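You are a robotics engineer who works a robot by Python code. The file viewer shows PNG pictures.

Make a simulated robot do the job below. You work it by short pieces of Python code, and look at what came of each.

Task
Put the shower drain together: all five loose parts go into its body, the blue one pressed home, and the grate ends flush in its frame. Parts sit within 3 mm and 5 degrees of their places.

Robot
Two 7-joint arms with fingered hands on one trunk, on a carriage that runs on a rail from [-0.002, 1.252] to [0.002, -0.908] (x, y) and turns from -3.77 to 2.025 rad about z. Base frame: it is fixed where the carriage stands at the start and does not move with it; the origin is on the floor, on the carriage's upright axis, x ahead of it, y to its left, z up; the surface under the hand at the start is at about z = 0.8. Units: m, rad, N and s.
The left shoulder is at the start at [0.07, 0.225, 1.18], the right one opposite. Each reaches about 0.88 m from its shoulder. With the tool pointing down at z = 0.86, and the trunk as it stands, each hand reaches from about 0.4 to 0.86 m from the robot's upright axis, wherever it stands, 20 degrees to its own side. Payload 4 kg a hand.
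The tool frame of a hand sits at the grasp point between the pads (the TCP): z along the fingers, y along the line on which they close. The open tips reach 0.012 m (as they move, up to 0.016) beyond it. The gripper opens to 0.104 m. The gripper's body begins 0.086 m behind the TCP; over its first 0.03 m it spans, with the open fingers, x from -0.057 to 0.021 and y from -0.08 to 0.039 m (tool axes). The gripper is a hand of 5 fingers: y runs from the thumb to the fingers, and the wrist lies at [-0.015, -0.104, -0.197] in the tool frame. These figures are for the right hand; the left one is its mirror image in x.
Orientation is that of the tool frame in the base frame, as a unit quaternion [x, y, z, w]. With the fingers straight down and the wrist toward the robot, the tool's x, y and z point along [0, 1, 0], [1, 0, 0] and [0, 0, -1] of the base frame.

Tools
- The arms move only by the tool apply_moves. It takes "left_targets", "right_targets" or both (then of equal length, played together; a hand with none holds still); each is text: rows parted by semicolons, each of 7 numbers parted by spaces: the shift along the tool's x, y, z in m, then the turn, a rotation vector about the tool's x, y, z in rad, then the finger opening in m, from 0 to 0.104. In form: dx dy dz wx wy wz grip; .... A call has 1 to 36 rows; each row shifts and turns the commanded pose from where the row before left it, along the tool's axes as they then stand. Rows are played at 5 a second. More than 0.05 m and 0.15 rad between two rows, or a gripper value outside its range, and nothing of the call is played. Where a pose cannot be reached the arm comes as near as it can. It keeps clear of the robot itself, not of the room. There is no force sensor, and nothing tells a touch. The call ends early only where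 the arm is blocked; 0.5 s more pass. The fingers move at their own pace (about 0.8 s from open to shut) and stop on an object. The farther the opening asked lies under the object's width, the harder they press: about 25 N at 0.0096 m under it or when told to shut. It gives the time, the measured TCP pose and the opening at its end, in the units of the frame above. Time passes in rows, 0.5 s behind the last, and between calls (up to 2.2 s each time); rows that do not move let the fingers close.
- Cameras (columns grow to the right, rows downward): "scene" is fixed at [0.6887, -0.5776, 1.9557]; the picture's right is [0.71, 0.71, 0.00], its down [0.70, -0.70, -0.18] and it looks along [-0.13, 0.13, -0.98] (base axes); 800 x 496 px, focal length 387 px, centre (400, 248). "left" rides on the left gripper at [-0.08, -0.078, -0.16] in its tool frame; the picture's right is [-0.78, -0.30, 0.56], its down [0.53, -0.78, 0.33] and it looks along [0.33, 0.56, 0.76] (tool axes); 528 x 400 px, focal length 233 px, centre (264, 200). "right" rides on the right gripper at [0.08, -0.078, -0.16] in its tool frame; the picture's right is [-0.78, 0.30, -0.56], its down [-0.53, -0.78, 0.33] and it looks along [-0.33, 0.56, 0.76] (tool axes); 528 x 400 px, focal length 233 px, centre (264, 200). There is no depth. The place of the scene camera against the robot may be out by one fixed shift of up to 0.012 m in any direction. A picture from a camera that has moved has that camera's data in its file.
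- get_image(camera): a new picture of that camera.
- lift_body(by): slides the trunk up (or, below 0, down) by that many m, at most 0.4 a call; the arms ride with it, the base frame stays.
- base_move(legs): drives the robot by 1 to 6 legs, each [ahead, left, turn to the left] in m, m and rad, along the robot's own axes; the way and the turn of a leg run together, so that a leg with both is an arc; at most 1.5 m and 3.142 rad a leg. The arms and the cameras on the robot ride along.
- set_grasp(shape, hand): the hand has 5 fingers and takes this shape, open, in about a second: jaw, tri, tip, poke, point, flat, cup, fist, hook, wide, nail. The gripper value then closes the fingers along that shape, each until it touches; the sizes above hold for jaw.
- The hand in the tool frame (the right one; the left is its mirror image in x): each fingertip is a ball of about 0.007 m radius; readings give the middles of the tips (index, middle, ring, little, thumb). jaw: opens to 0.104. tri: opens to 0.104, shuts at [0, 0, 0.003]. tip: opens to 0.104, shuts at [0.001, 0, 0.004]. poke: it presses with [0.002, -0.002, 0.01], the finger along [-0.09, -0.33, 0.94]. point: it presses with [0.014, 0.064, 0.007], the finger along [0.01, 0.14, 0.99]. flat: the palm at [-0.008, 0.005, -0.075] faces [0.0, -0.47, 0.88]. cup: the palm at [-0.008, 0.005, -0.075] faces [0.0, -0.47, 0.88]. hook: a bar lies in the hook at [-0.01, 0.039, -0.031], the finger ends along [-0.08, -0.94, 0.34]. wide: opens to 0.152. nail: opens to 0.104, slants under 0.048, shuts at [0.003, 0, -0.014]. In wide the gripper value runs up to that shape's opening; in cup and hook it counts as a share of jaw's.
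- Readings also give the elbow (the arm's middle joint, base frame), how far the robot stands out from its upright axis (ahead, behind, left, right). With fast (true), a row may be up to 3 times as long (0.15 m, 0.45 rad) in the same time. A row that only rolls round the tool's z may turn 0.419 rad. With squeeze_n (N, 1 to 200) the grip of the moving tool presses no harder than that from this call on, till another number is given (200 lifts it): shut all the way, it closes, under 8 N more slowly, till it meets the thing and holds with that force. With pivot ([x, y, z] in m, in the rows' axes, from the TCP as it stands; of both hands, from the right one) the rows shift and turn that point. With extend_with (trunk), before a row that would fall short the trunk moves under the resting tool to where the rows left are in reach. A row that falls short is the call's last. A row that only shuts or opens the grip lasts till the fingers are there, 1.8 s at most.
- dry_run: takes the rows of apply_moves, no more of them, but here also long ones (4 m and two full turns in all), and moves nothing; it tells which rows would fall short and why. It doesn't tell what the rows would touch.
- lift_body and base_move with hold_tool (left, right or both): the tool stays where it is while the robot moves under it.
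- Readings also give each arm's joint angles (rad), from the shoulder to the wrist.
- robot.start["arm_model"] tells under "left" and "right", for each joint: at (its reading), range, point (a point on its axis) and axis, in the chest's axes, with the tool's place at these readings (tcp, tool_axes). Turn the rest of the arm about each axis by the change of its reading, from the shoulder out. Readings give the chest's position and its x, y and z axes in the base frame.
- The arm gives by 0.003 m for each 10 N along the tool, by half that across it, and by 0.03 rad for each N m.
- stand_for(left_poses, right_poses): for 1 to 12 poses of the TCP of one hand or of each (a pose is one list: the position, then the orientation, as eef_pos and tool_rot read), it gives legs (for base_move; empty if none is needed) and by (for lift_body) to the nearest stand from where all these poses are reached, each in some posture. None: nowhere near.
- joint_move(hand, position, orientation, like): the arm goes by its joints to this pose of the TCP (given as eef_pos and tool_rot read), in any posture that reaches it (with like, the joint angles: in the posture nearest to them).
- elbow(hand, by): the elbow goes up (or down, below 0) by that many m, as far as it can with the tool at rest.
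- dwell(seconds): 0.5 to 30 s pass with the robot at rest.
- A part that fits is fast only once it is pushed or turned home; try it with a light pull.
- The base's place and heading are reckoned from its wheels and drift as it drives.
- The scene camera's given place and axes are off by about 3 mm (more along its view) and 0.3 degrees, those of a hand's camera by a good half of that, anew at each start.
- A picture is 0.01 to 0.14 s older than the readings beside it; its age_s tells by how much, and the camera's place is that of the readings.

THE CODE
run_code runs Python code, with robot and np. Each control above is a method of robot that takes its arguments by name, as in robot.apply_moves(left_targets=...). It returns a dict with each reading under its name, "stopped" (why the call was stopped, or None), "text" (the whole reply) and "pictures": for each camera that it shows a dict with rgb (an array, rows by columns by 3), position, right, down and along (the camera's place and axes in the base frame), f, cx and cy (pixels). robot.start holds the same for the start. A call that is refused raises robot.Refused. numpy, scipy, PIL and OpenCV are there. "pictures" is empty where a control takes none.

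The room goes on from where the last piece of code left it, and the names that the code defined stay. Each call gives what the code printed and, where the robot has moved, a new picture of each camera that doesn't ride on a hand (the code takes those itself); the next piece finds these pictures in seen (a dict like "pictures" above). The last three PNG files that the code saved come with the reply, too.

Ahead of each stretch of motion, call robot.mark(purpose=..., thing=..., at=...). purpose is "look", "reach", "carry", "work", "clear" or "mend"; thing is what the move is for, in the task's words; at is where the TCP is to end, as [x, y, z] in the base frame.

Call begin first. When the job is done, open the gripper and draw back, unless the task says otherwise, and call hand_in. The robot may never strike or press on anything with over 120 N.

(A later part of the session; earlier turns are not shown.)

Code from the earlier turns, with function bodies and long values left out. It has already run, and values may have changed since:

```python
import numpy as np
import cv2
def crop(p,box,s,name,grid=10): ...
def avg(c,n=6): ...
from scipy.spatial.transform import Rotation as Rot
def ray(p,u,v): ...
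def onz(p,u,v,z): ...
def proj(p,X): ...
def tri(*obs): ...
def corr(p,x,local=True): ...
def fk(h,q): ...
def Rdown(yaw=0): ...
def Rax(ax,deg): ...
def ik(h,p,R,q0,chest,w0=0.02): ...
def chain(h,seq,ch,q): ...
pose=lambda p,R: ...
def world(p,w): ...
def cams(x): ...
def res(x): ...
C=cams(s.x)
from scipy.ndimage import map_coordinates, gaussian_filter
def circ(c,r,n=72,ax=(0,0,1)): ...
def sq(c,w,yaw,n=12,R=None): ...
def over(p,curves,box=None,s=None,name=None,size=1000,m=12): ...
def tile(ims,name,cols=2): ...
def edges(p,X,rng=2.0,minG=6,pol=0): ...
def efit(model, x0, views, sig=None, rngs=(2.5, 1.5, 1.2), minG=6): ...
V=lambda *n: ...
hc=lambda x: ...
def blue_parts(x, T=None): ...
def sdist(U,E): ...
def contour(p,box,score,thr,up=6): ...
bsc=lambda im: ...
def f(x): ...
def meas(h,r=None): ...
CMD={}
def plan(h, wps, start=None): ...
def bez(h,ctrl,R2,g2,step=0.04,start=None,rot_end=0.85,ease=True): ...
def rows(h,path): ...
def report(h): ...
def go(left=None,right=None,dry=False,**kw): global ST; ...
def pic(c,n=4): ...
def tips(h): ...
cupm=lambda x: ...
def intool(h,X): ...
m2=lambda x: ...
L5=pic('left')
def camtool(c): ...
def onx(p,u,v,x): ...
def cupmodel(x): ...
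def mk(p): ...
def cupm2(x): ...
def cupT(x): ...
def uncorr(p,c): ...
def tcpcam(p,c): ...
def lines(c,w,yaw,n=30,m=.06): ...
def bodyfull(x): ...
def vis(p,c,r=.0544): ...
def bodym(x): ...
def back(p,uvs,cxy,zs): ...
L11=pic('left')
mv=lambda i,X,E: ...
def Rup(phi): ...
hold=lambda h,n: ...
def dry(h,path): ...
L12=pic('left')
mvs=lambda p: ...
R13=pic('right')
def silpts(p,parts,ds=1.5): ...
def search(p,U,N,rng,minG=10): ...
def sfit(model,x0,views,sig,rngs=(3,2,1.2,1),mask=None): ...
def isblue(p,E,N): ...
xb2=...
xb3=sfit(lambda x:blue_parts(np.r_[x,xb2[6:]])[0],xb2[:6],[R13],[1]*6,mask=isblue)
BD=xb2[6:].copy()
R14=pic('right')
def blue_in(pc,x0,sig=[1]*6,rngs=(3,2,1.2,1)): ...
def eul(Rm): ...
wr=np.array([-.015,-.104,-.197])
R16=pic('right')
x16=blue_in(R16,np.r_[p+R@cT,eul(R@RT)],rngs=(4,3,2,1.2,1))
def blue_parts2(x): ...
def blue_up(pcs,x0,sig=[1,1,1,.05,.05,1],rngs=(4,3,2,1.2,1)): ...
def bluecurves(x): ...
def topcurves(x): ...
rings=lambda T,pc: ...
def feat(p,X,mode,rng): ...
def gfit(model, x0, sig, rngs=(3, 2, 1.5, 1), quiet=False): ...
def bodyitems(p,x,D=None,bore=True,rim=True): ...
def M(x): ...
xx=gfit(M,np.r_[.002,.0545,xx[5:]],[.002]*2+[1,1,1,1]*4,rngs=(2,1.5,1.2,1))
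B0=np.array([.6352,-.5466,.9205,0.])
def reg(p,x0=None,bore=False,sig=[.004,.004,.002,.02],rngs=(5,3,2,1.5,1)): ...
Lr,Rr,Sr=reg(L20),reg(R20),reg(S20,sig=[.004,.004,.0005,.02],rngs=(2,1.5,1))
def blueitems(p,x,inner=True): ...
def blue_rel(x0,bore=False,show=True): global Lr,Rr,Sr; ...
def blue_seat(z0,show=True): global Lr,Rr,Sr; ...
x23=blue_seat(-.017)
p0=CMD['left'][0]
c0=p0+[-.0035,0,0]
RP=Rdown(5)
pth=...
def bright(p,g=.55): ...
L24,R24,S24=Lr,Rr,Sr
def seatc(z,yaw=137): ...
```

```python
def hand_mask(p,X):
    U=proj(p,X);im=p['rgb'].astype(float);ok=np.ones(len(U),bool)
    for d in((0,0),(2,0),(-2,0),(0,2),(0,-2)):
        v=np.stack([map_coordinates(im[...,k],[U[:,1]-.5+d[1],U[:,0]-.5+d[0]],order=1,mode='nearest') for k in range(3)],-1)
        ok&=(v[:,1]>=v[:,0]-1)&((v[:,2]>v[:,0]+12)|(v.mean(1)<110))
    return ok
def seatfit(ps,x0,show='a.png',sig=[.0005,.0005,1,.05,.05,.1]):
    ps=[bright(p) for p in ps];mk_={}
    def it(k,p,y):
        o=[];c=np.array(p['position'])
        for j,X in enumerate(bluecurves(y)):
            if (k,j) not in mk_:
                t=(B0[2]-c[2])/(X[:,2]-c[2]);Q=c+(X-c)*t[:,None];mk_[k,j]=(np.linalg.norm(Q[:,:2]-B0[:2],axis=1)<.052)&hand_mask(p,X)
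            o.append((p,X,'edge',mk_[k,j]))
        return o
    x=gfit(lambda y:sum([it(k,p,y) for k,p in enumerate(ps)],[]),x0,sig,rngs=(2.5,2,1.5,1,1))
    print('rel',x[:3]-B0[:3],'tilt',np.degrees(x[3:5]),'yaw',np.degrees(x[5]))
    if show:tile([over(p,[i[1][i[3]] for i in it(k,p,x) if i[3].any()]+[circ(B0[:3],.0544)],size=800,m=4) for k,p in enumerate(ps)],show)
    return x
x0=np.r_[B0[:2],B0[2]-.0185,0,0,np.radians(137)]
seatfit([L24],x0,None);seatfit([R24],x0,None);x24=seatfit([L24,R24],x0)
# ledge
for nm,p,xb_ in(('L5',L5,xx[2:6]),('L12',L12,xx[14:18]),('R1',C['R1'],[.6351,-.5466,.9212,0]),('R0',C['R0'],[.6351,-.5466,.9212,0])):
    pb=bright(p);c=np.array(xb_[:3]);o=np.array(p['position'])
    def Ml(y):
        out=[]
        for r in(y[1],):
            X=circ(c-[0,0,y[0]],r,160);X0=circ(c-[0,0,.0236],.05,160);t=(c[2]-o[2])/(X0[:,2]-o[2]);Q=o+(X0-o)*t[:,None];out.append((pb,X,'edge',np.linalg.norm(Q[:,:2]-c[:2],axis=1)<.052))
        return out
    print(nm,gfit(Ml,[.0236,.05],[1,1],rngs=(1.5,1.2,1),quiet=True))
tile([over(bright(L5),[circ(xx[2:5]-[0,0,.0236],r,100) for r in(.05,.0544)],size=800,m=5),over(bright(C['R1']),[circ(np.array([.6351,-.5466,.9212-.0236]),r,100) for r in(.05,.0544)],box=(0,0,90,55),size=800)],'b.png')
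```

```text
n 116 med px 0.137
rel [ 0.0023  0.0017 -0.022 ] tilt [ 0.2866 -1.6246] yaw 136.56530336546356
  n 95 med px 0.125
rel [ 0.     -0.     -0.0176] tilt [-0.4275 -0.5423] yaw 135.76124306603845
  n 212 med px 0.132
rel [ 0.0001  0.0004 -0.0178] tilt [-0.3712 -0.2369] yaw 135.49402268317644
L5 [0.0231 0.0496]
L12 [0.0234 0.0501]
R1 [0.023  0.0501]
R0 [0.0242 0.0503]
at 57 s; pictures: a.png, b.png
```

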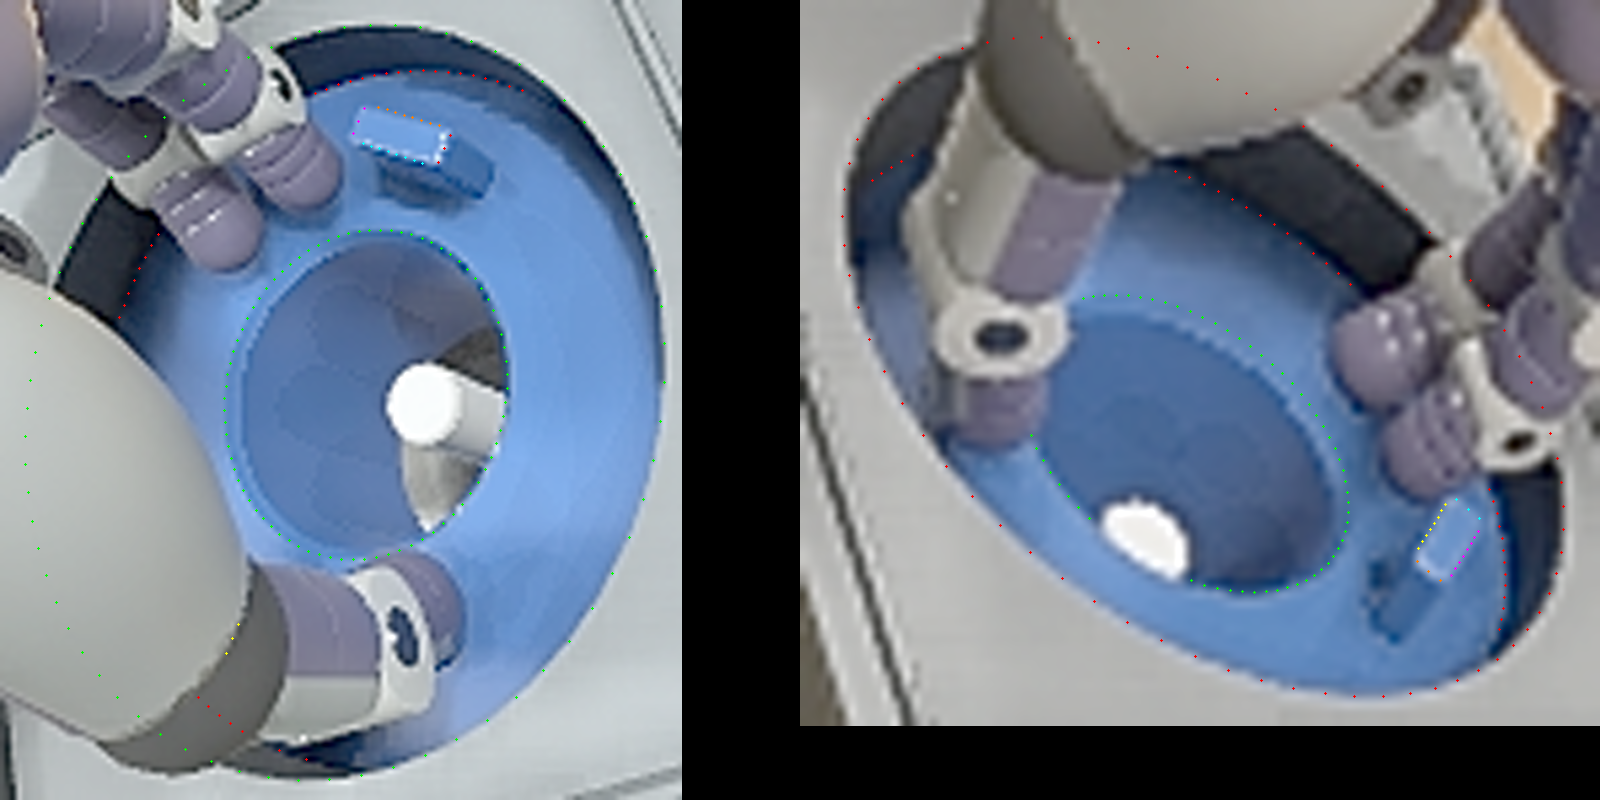

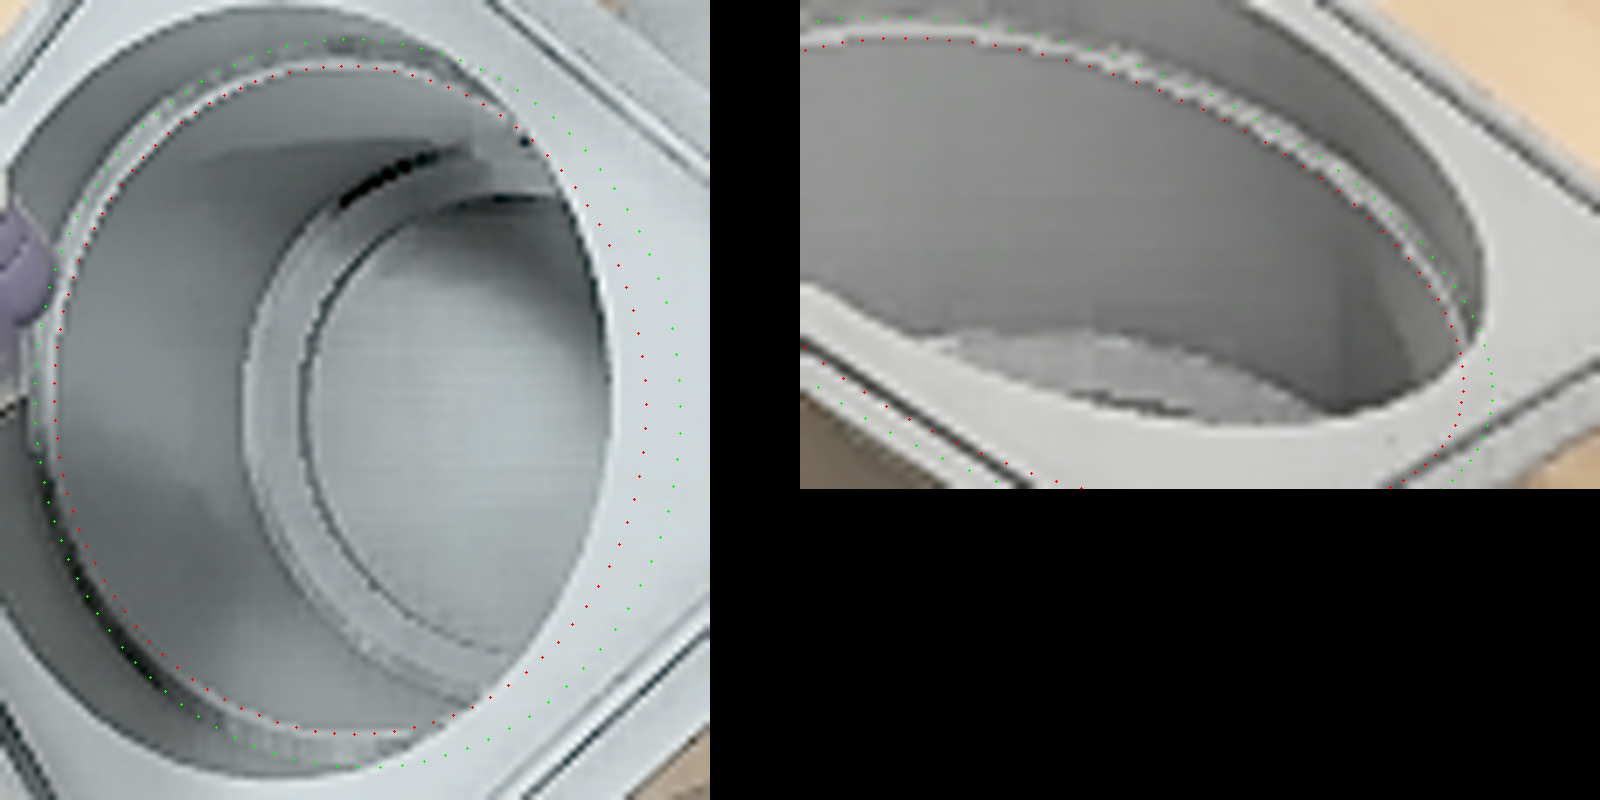

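```python
go(left=plan('left',[(CMD['left'][0]+[0,0,-.007],None,None,3),(None,None,None,1)]))
L25,R25=reg(pic('left'),[.637,-.547,.9205,-.01],True,rngs=(3,2,1.5,1)),reg(pic('right'),[.636,-.548,.9205,-.01],True,rngs=(3,2,1.5,1))
x25=seatfit([L25,R25],x24);seatfit([R25],x24,None)
tile([crop(bright(R14),(240,165,295,235),12,'b.png'),crop(bright(R16),(225,215,280,285),12,'b.png')],'b.png')
```

```text
t 57.6 rows 4 stopped None chest [-0.0017, -0.4499, 1.1831]
["left joints allow a turn about the tool's z of: [0.873, -0.873]"]
left pos [ 0.6362 -0.5467  0.9118] err mm [-2.7 -1.2 15.9] rot err deg [-0.39 -0.42  0.11] grip 0.0547 q [1.48, 0.009, -1.677, 1.225, -2.269, 1.314, -1.682] elbow [0.4133, -0.2452, 1.1495] 
  tips [[-0.0092, 0.0351, 0.0043], [0.0097, 0.0339, 0.0029], [0.0249, -0.0068, -0.0558], [0.0352, -0.0075, -0.0622], [0.0001, -0.0344, 0.0034]]
  n 185 med px 0.125
  body seen at [ 0.6373 -0.5479  0.9207 -0.0122]
  n 215 med px 0.123
  body seen at [ 0.6359 -0.5469  0.9214 -0.0134]
  n 211 med px 0.128
rel [ 0.0001  0.0004 -0.0178] tilt [-0.2525 -0.3081] yaw 136.23057758970282
  n 99 med px 0.112
rel [ 0.0002  0.0003 -0.0178] tilt [-0.1793 -0.319 ] yaw 135.67776290948692
at 58 s; pictures: scene, a.png, b.png
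```

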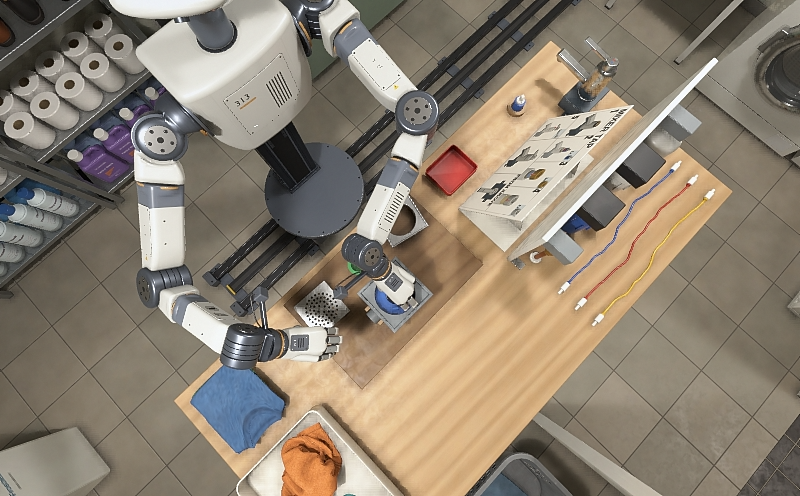

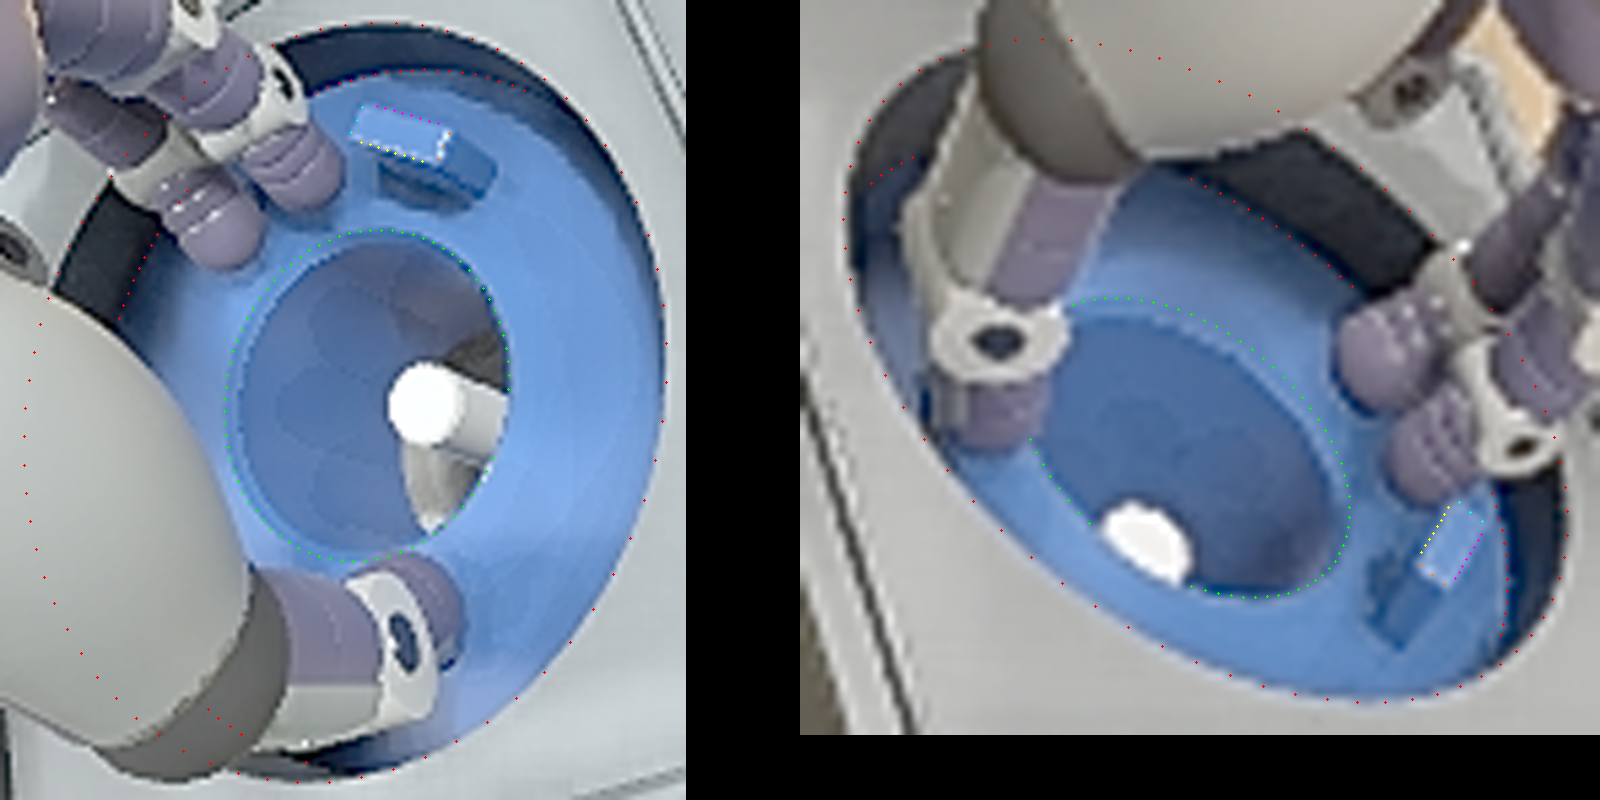

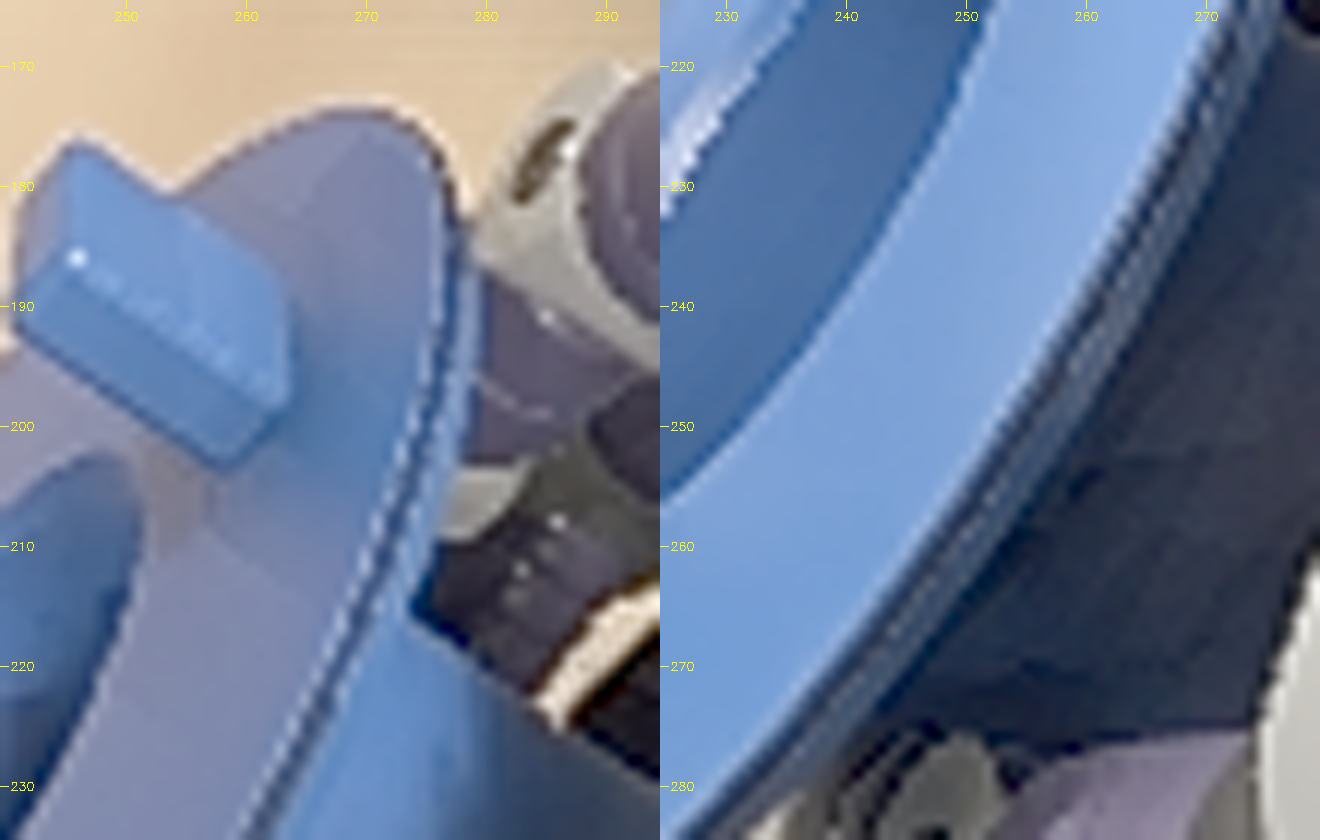

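```python
robot.mark(purpose="clear",thing="blue dip tube",at=[0.6385,-0.5455,0.945])
p0=CMD['left'][0]
go(left=plan('left',[((p0[0],p0[1],0.915),None,None,2),((p0[0],p0[1],0.945),None,None,2)]))
x26o=blue_seat(-.017,show=False)
L26,R26,S26=Lr,Rr,Sr
x26=seatfit([L26,R26],x25,'b.png');seatfit([R26],x25,None)
fx=lambda y:[circ(y[:3],r,n,Rot.from_rotvec([y[3],y[4],0]).as_matrix()[:,2]) for r,n in((.0538,160),(.0258,80))]
tile([over(q,fx(x23)+[circ(B0[:3],.0544)],size=750) for q in(L26,R26)],'a.png')
```

```text
t 58.9 rows 4 stopped None chest [0.0006, -0.4494, 1.1822]
["left joints allow a turn about the tool's z of: [0.873, -0.873]"]
left pos [ 0.6373 -0.5473  0.9455] err mm [-1.6 -1.8  0.5] rot err deg [-0.08  0.08  0.11] grip 0.0554 q [1.538, 0.014, -1.649, 1.248, -2.217, 1.363, -1.709] elbow [0.4147, -0.2423, 1.1692] 
  tips [[-0.0092, 0.0351, 0.0043], [0.009, 0.0362, 0.0043], [0.0249, -0.0068, -0.0558], [0.0352, -0.0075, -0.0622], [-0.0003, -0.0358, 0.0033]]
  n 202 med px 0.124
  body seen at [ 0.6375 -0.5482  0.9204 -0.0076]
  n 237 med px 0.121
  body seen at [ 0.6369 -0.5478  0.9214 -0.0133]
  n 228 med px 0.126
  body seen at [ 0.6374 -0.5466  0.9206 -0.0103]
  n 257 med px 0.271
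rel [-0.0002 -0.0002 -0.0167] tilt deg [ 0.1686 -1.9583]
  n 281 med px 0.128
rel [ 0.0001  0.0004 -0.0179] tilt [-0.2699 -0.3039] yaw 135.7281318543283
  n 144 med px 0.113
rel [ 0.0003  0.0004 -0.0179] tilt [-0.0937 -0.3595] yaw 137.4188670631536
at 59 s; pictures: scene, b.png, a.png
```

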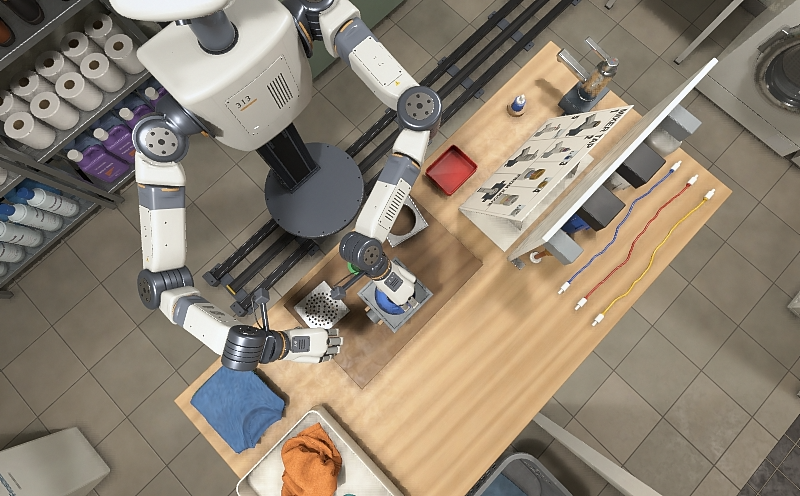

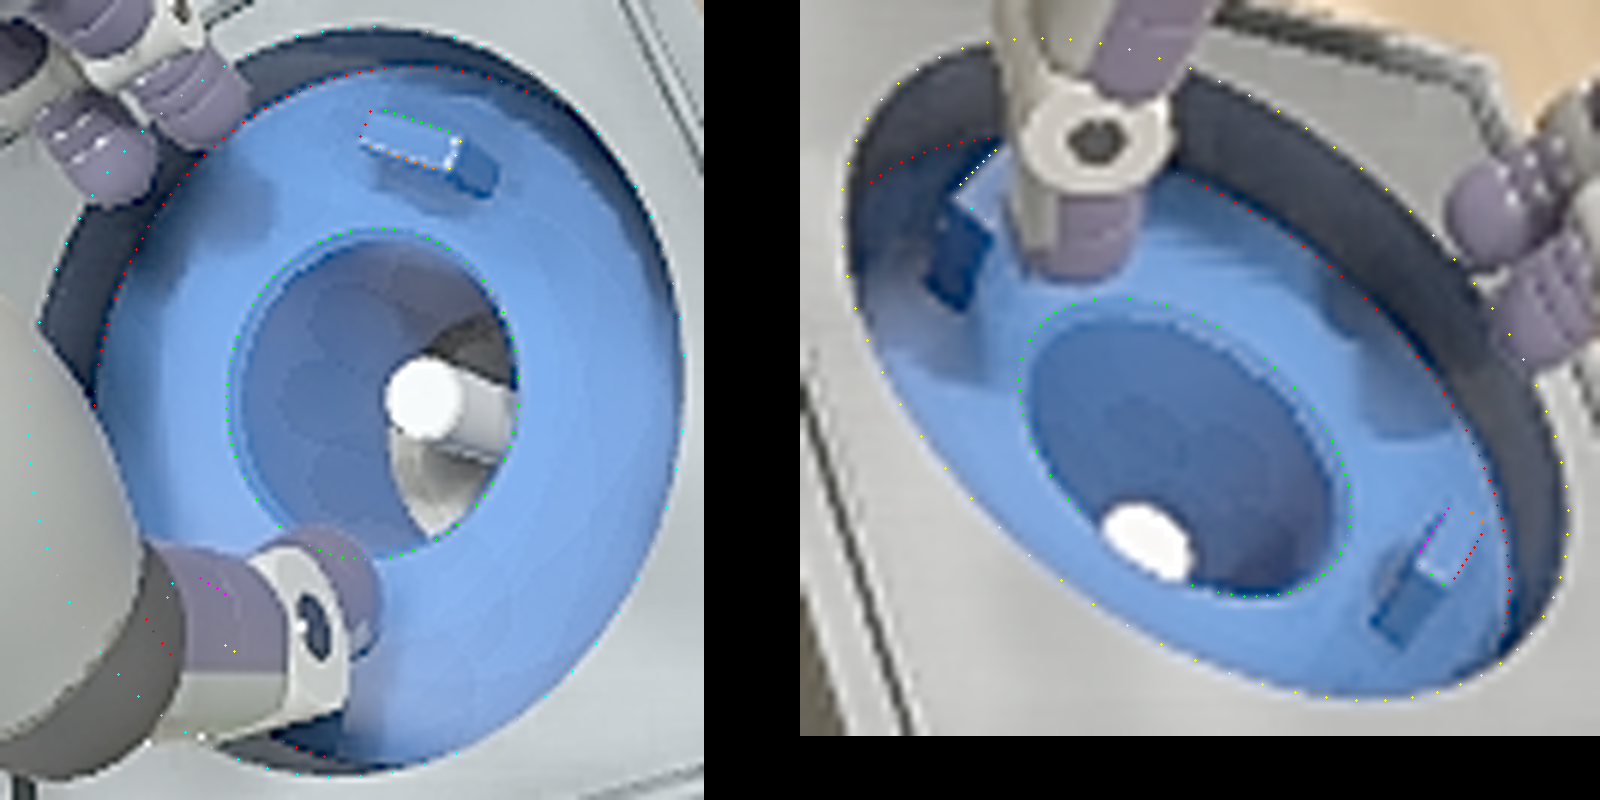

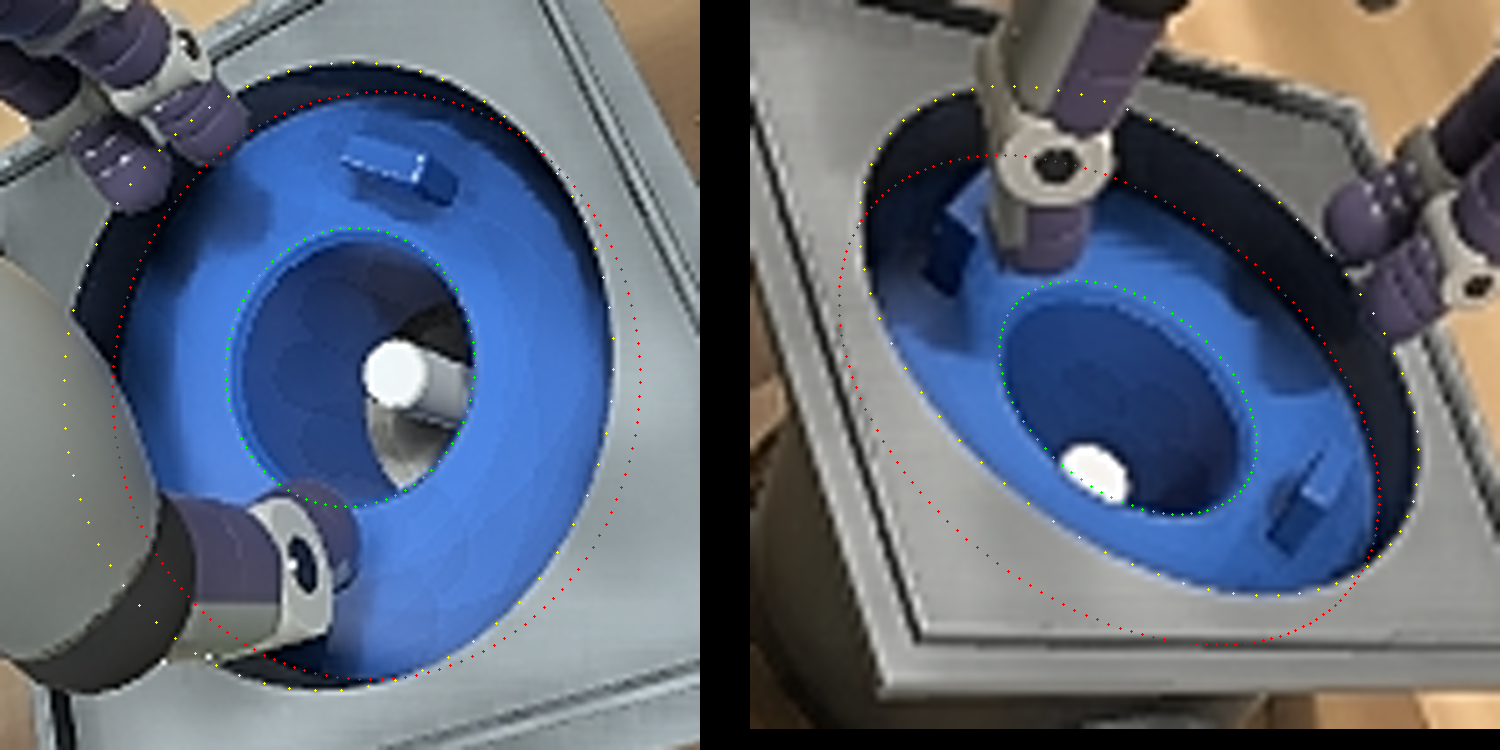

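```python
def prof(x6):
    ps,Rm=blue_parts(np.r_[x6,BD]);a=Rm[:,2];return [circ(x6[:3],.0538,90,a),circ(x6[:3]-a*.003,.0538,90,a),circ(x6[:3]-a*.0053,.0538,90,a),circ(x6[:3]-a*.0053,.050,90,a)]
def topfit(p,x6):
    def M(y):
        a=blue_parts(np.r_[y,x6[5],BD])[1][:,2];return [(p,circ(y[:3],.0538,160,a),'edge'),(p,circ(y[:3],.0258,80,a),'edge')]
    return np.r_[gfit(M,x6[:5],[.003]*3+[.02]*2,rngs=(2,1.5,1,.8)),x6[5]]
xa=blue_in(C['L1'],xb2[:6],sig=[.002]*3+[.01]*3);xr1=blue_in(C['R1'],xb2[:6],sig=[.002]*3+[.01]*3)
tile([over(bright(C['L1']),prof(xa),size=800,m=4),crop(bright(C['L1']),(408,86,476,142),12,'b.png',0),over(bright(C['R1']),prof(xr1),size=800,m=4),crop(bright(C['R1']),(168,57,218,102),16,'b.png',0)],'a.png')
x16t=topfit(bright(R16),x16);x13t=topfit(R13,xb3)
tile([over(bright(R16),prof(x16t),box=(200,215,280,305),size=850),over(bright(R13),prof(x13t),box=(170,235,235,303),size=850)],'b.png')
```

```text
n 124 med px 0.122
  n 80 med px 0.152
  n 210 med px 0.187
  n 216 med px 0.092
at 59 s; pictures: a.png, b.png
```

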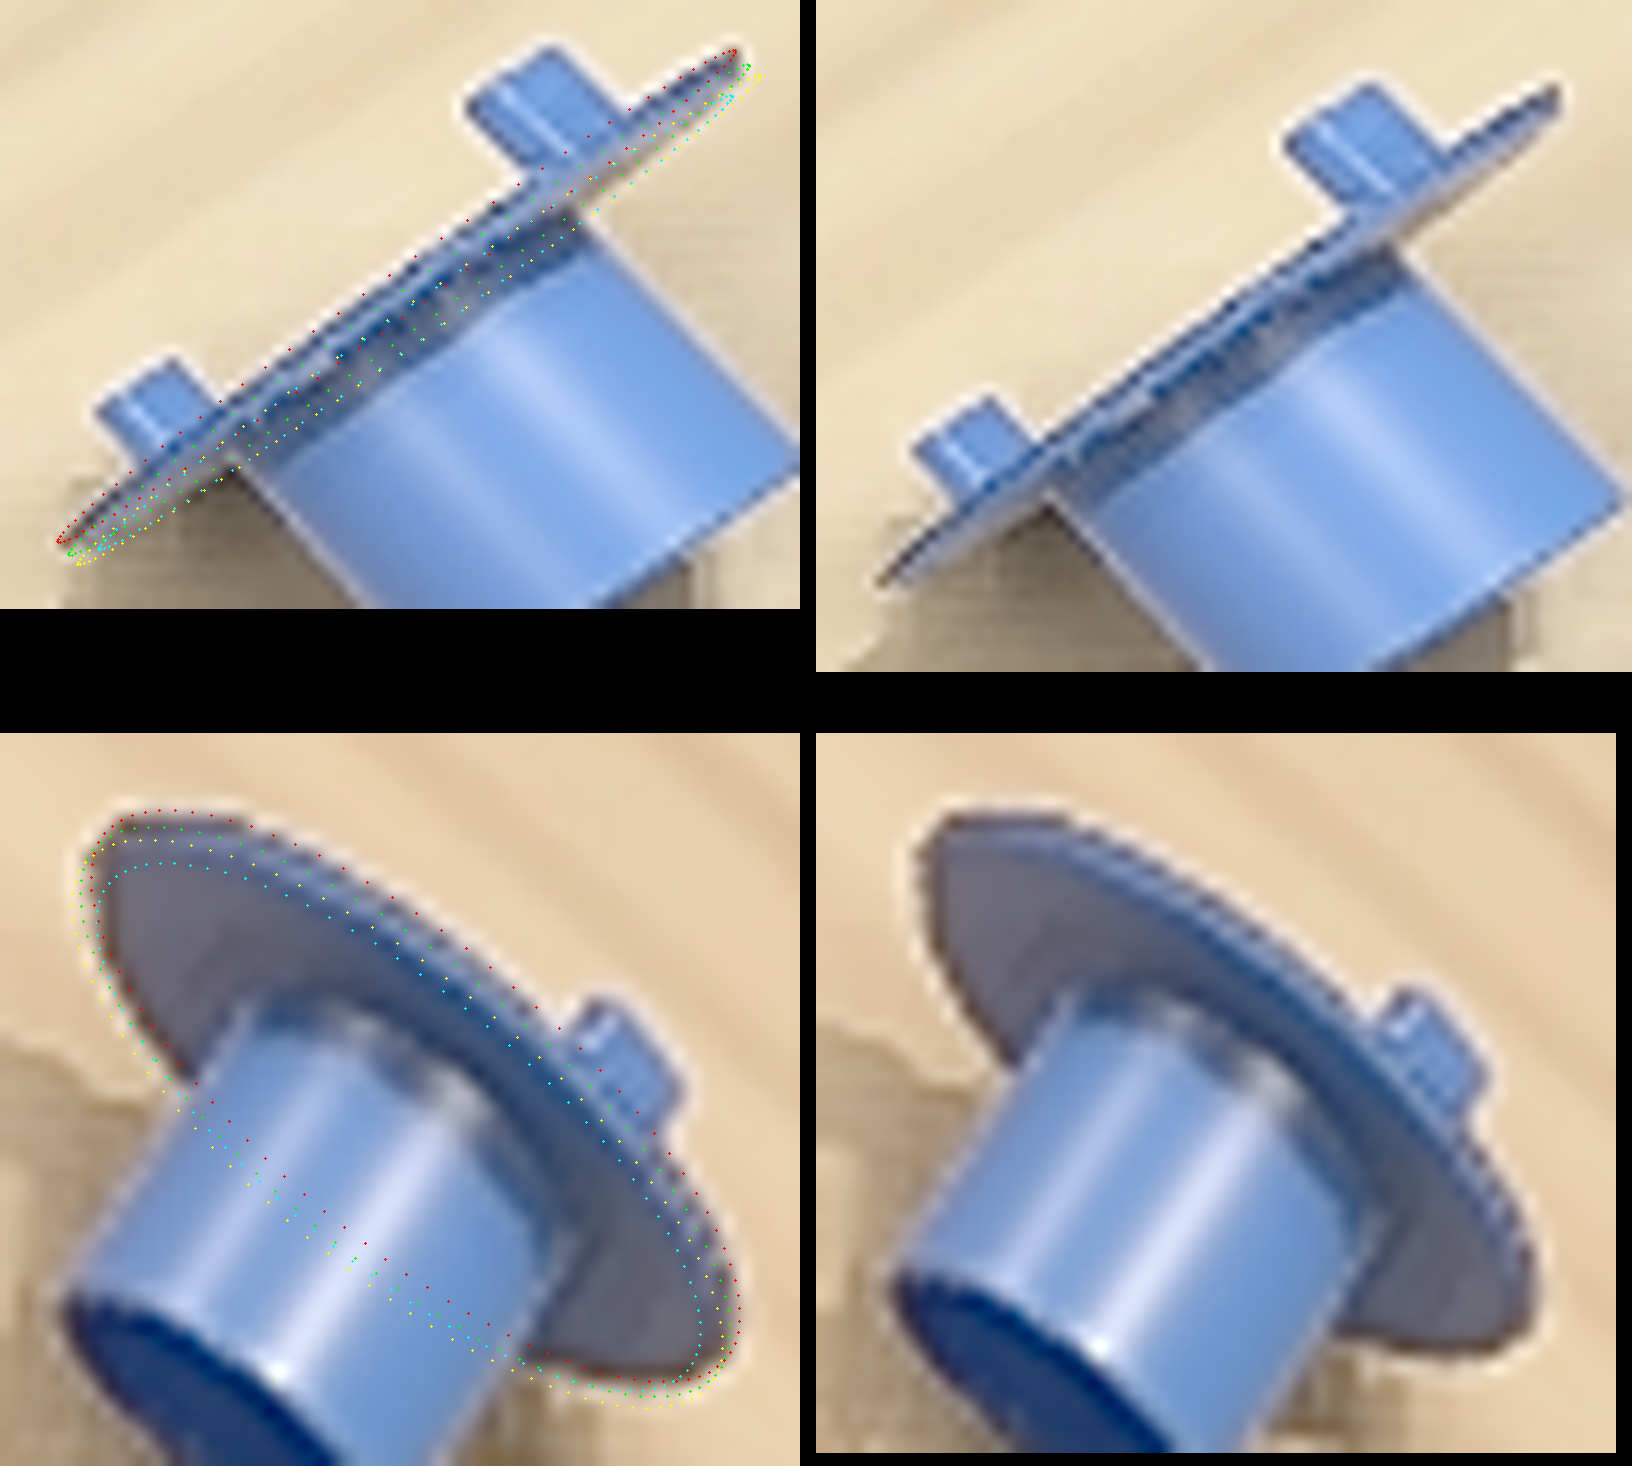

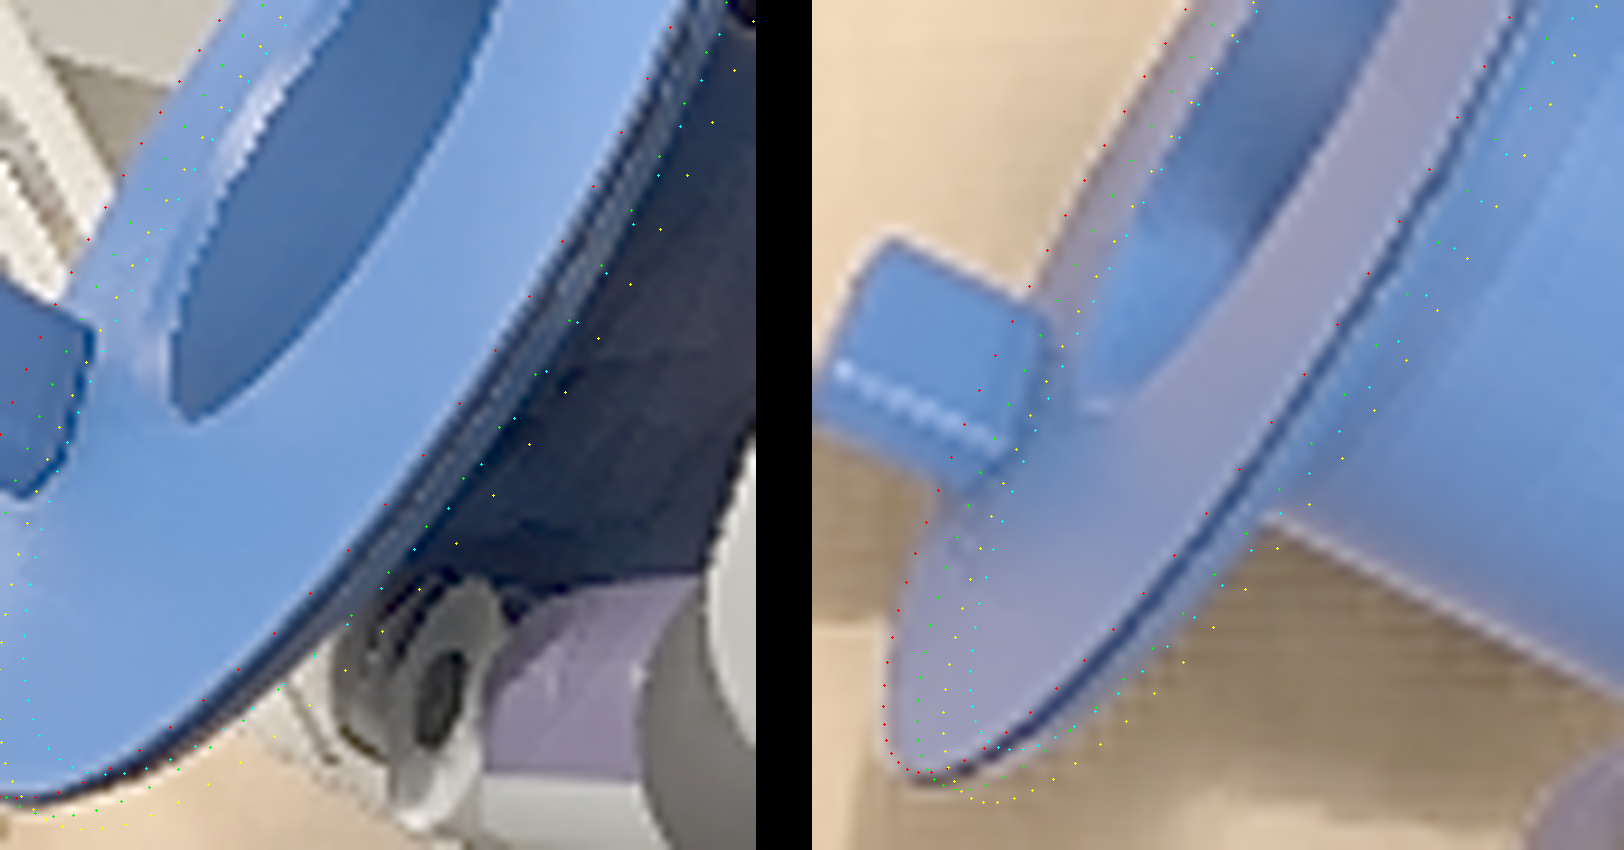

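```python
def unwrap(p,c,a0,a1,r=.0544):
    th=np.radians(np.linspace(a0,a1,700));d=np.linspace(.010,.036,260)
    X=np.stack([c[0]+r*np.cos(th)[None]+0*d[:,None],c[1]+r*np.sin(th)[None]+0*d[:,None],c[2]-d[:,None]+0*th[None]],-1)
    U=proj(p,X);im=cv2.remap(bright(p)['rgb'],(U[...,0]-.5).astype(np.float32),(U[...,1]-.5).astype(np.float32),cv2.INTER_CUBIC)
    for z in(.015,.018,.021,.024,.027,.030):
        y=int((z-.010)/.026*259);cv2.line(im,(0,y),(14,y),(255,0,0),1);cv2.line(im,(345,y),(355,y),(255,0,0),1);cv2.putText(im,'%d'%round(z*1000),(16,y+4),0,.4,(255,0,0),1)
    return im
tile([unwrap(L5,xx[2:5],-30,100),unwrap(L12,xx[14:17],-95,35),unwrap(C['R1'],np.array([.6351,-.5466,.9212]),-10,100),unwrap(C['R0'],np.array([.6351,-.5466,.9212]),-70,40),unwrap(L11,xx[10:13],90,170),unwrap(C['L1'],np.array([.6351,-.5466,.9212]),-70,70)],'a.png')
crop(bright(L5),(265,190,340,310),9,'b.png')
```

```text
at 59 s; pictures: a.png, b.png
```

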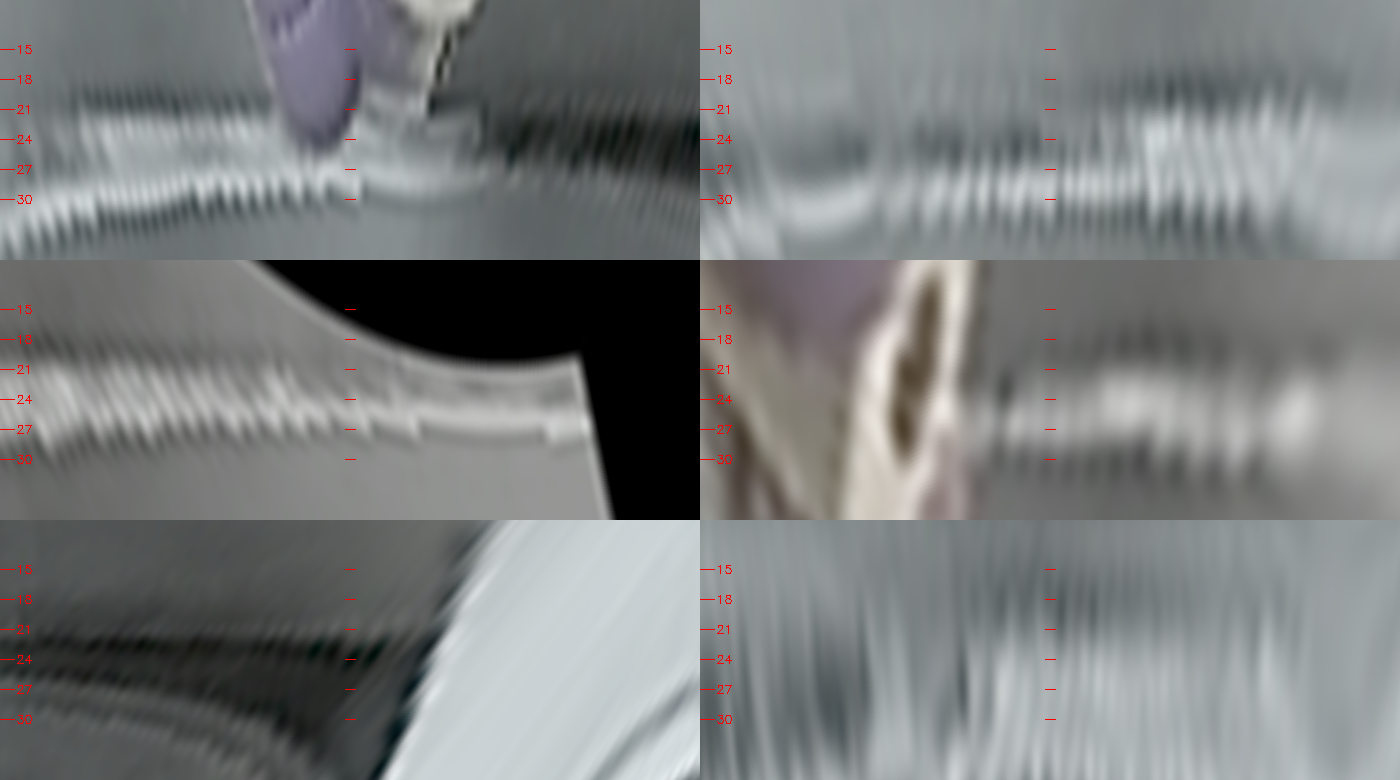

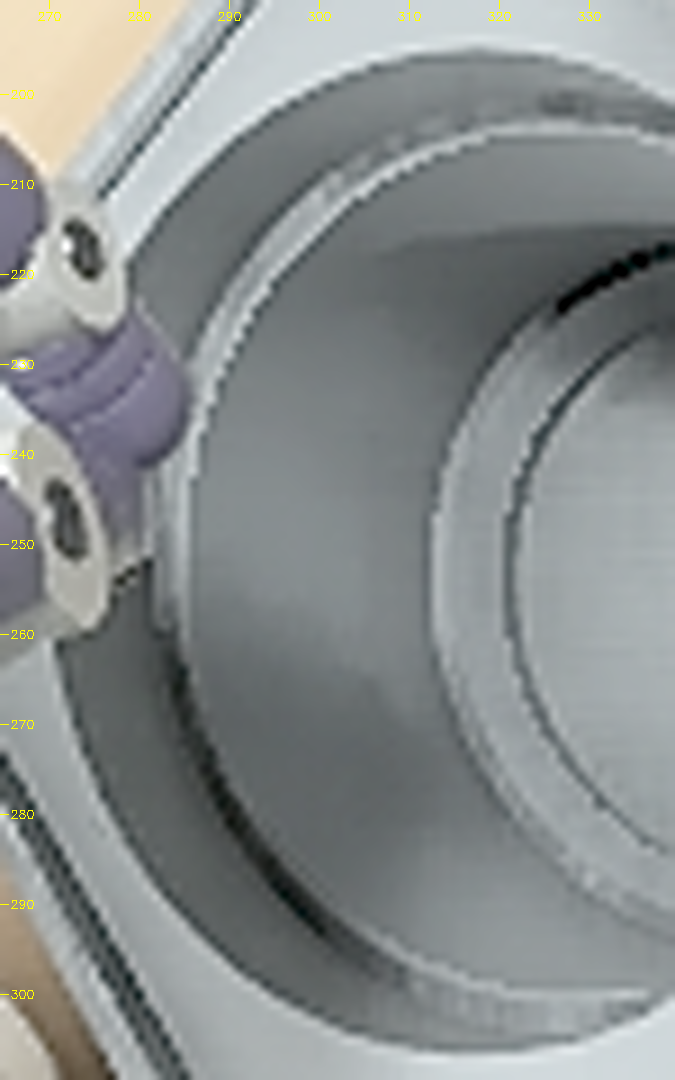

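```python
Bn=np.array([.6374,-.5478,.9205]);ly=np.radians(135.3);LUG=Bn+[.0377*np.cos(ly),.0377*np.sin(ly),0]
robot.mark(purpose="work",thing="blue dip tube (light pull to check that it is fast)",at=(LUG+[0,0,-.004]).round(4).tolist())
RQ=Rdown(45.3);pq=LUG+.001*RQ[:,0]+[.0012,.0008,.018]
pth=plan('left',[(pq,RQ,0.027)]);print(dry('left',pth))
print('left cam',RQ@[-.08,-.078,-.16]+pq,'left wrist',RQ@[.015,-.104,-.197]+pq)
pR,RR,_=CMD['right'];print('right knuckles',RR@[0,.05,-.07]+pR,'right cam',RR@[.08,-.078,-.16]+pR,'right wrist',RR@wr+pR)
ST=robot.set_grasp(shape='tip',hand='left');CMD['left'][2]=0.104;report('left')
go(left=plan('left',[(pq,RQ,0.026)]))
L27=pic('left');Lr=reg(L27,[.637,-.548,.9205,-.01],True,rngs=(3,2,1.5,1));x27=seatfit([Lr],np.r_[x26[:5],np.radians(136)],sig=[.0002,.0002,.0002,.002,.002,.1])
```

```text
every row is in reach
left cam [ 0.6131 -0.6315  1.0985] left wrist [ 0.5273 -0.5832  1.1355]
right knuckles [ 0.6154 -0.7146  1.05  ] right cam [ 0.4683 -0.7486  1.14  ] right wrist [ 0.5171 -0.8341  1.177 ]
left pos [ 0.6371 -0.5478  0.946 ] err mm [-1.8 -2.3  1. ] rot err deg [-0.08  0.08  0.11] grip 0.0972 q [1.538, 0.012, -1.648, 1.248, -2.217, 1.363, -1.707] elbow [0.4147, -0.2423, 1.1692] 
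  tips [[-0.0005, 0.0589, 0.0023], [0.0085, -0.0032, -0.0454], [0.0249, -0.0068, -0.0558], [0.0352, -0.0075, -0.0622], [-0.0006, -0.0593, 0.0024]]
t 61.7 rows 6 stopped None chest [0.001, -0.4496, 1.1789]
["left joints allow a turn about the tool's z of: [1.745, -0.524]"]
left pos [ 0.61  -0.521  0.939] err mm [-1.1 -1.2  0.5] rot err deg [-0.11  0.04 -0.07] grip 0.0274 q [1.51, -0.112, -1.621, 1.129, -2.189, 1.796, -1.143] elbow [0.4106, -0.2886, 1.1587] 
  tips [[0.0002, 0.0191, 0.0035], [0.0088, -0.0038, -0.0466], [0.0255, -0.0072, -0.056], [0.0352, -0.0075, -0.0622], [0.0003, -0.0203, 0.0028]]
  n 244 med px 0.126
  body seen at [ 0.6379 -0.5471  0.9201 -0.0092]
  n 185 med px 0.134
rel [ 0.0001  0.0004 -0.0182] tilt [-0.2644 -0.2971] yaw 136.30890867554254
at 62 s; pictures: scene, a.png
```

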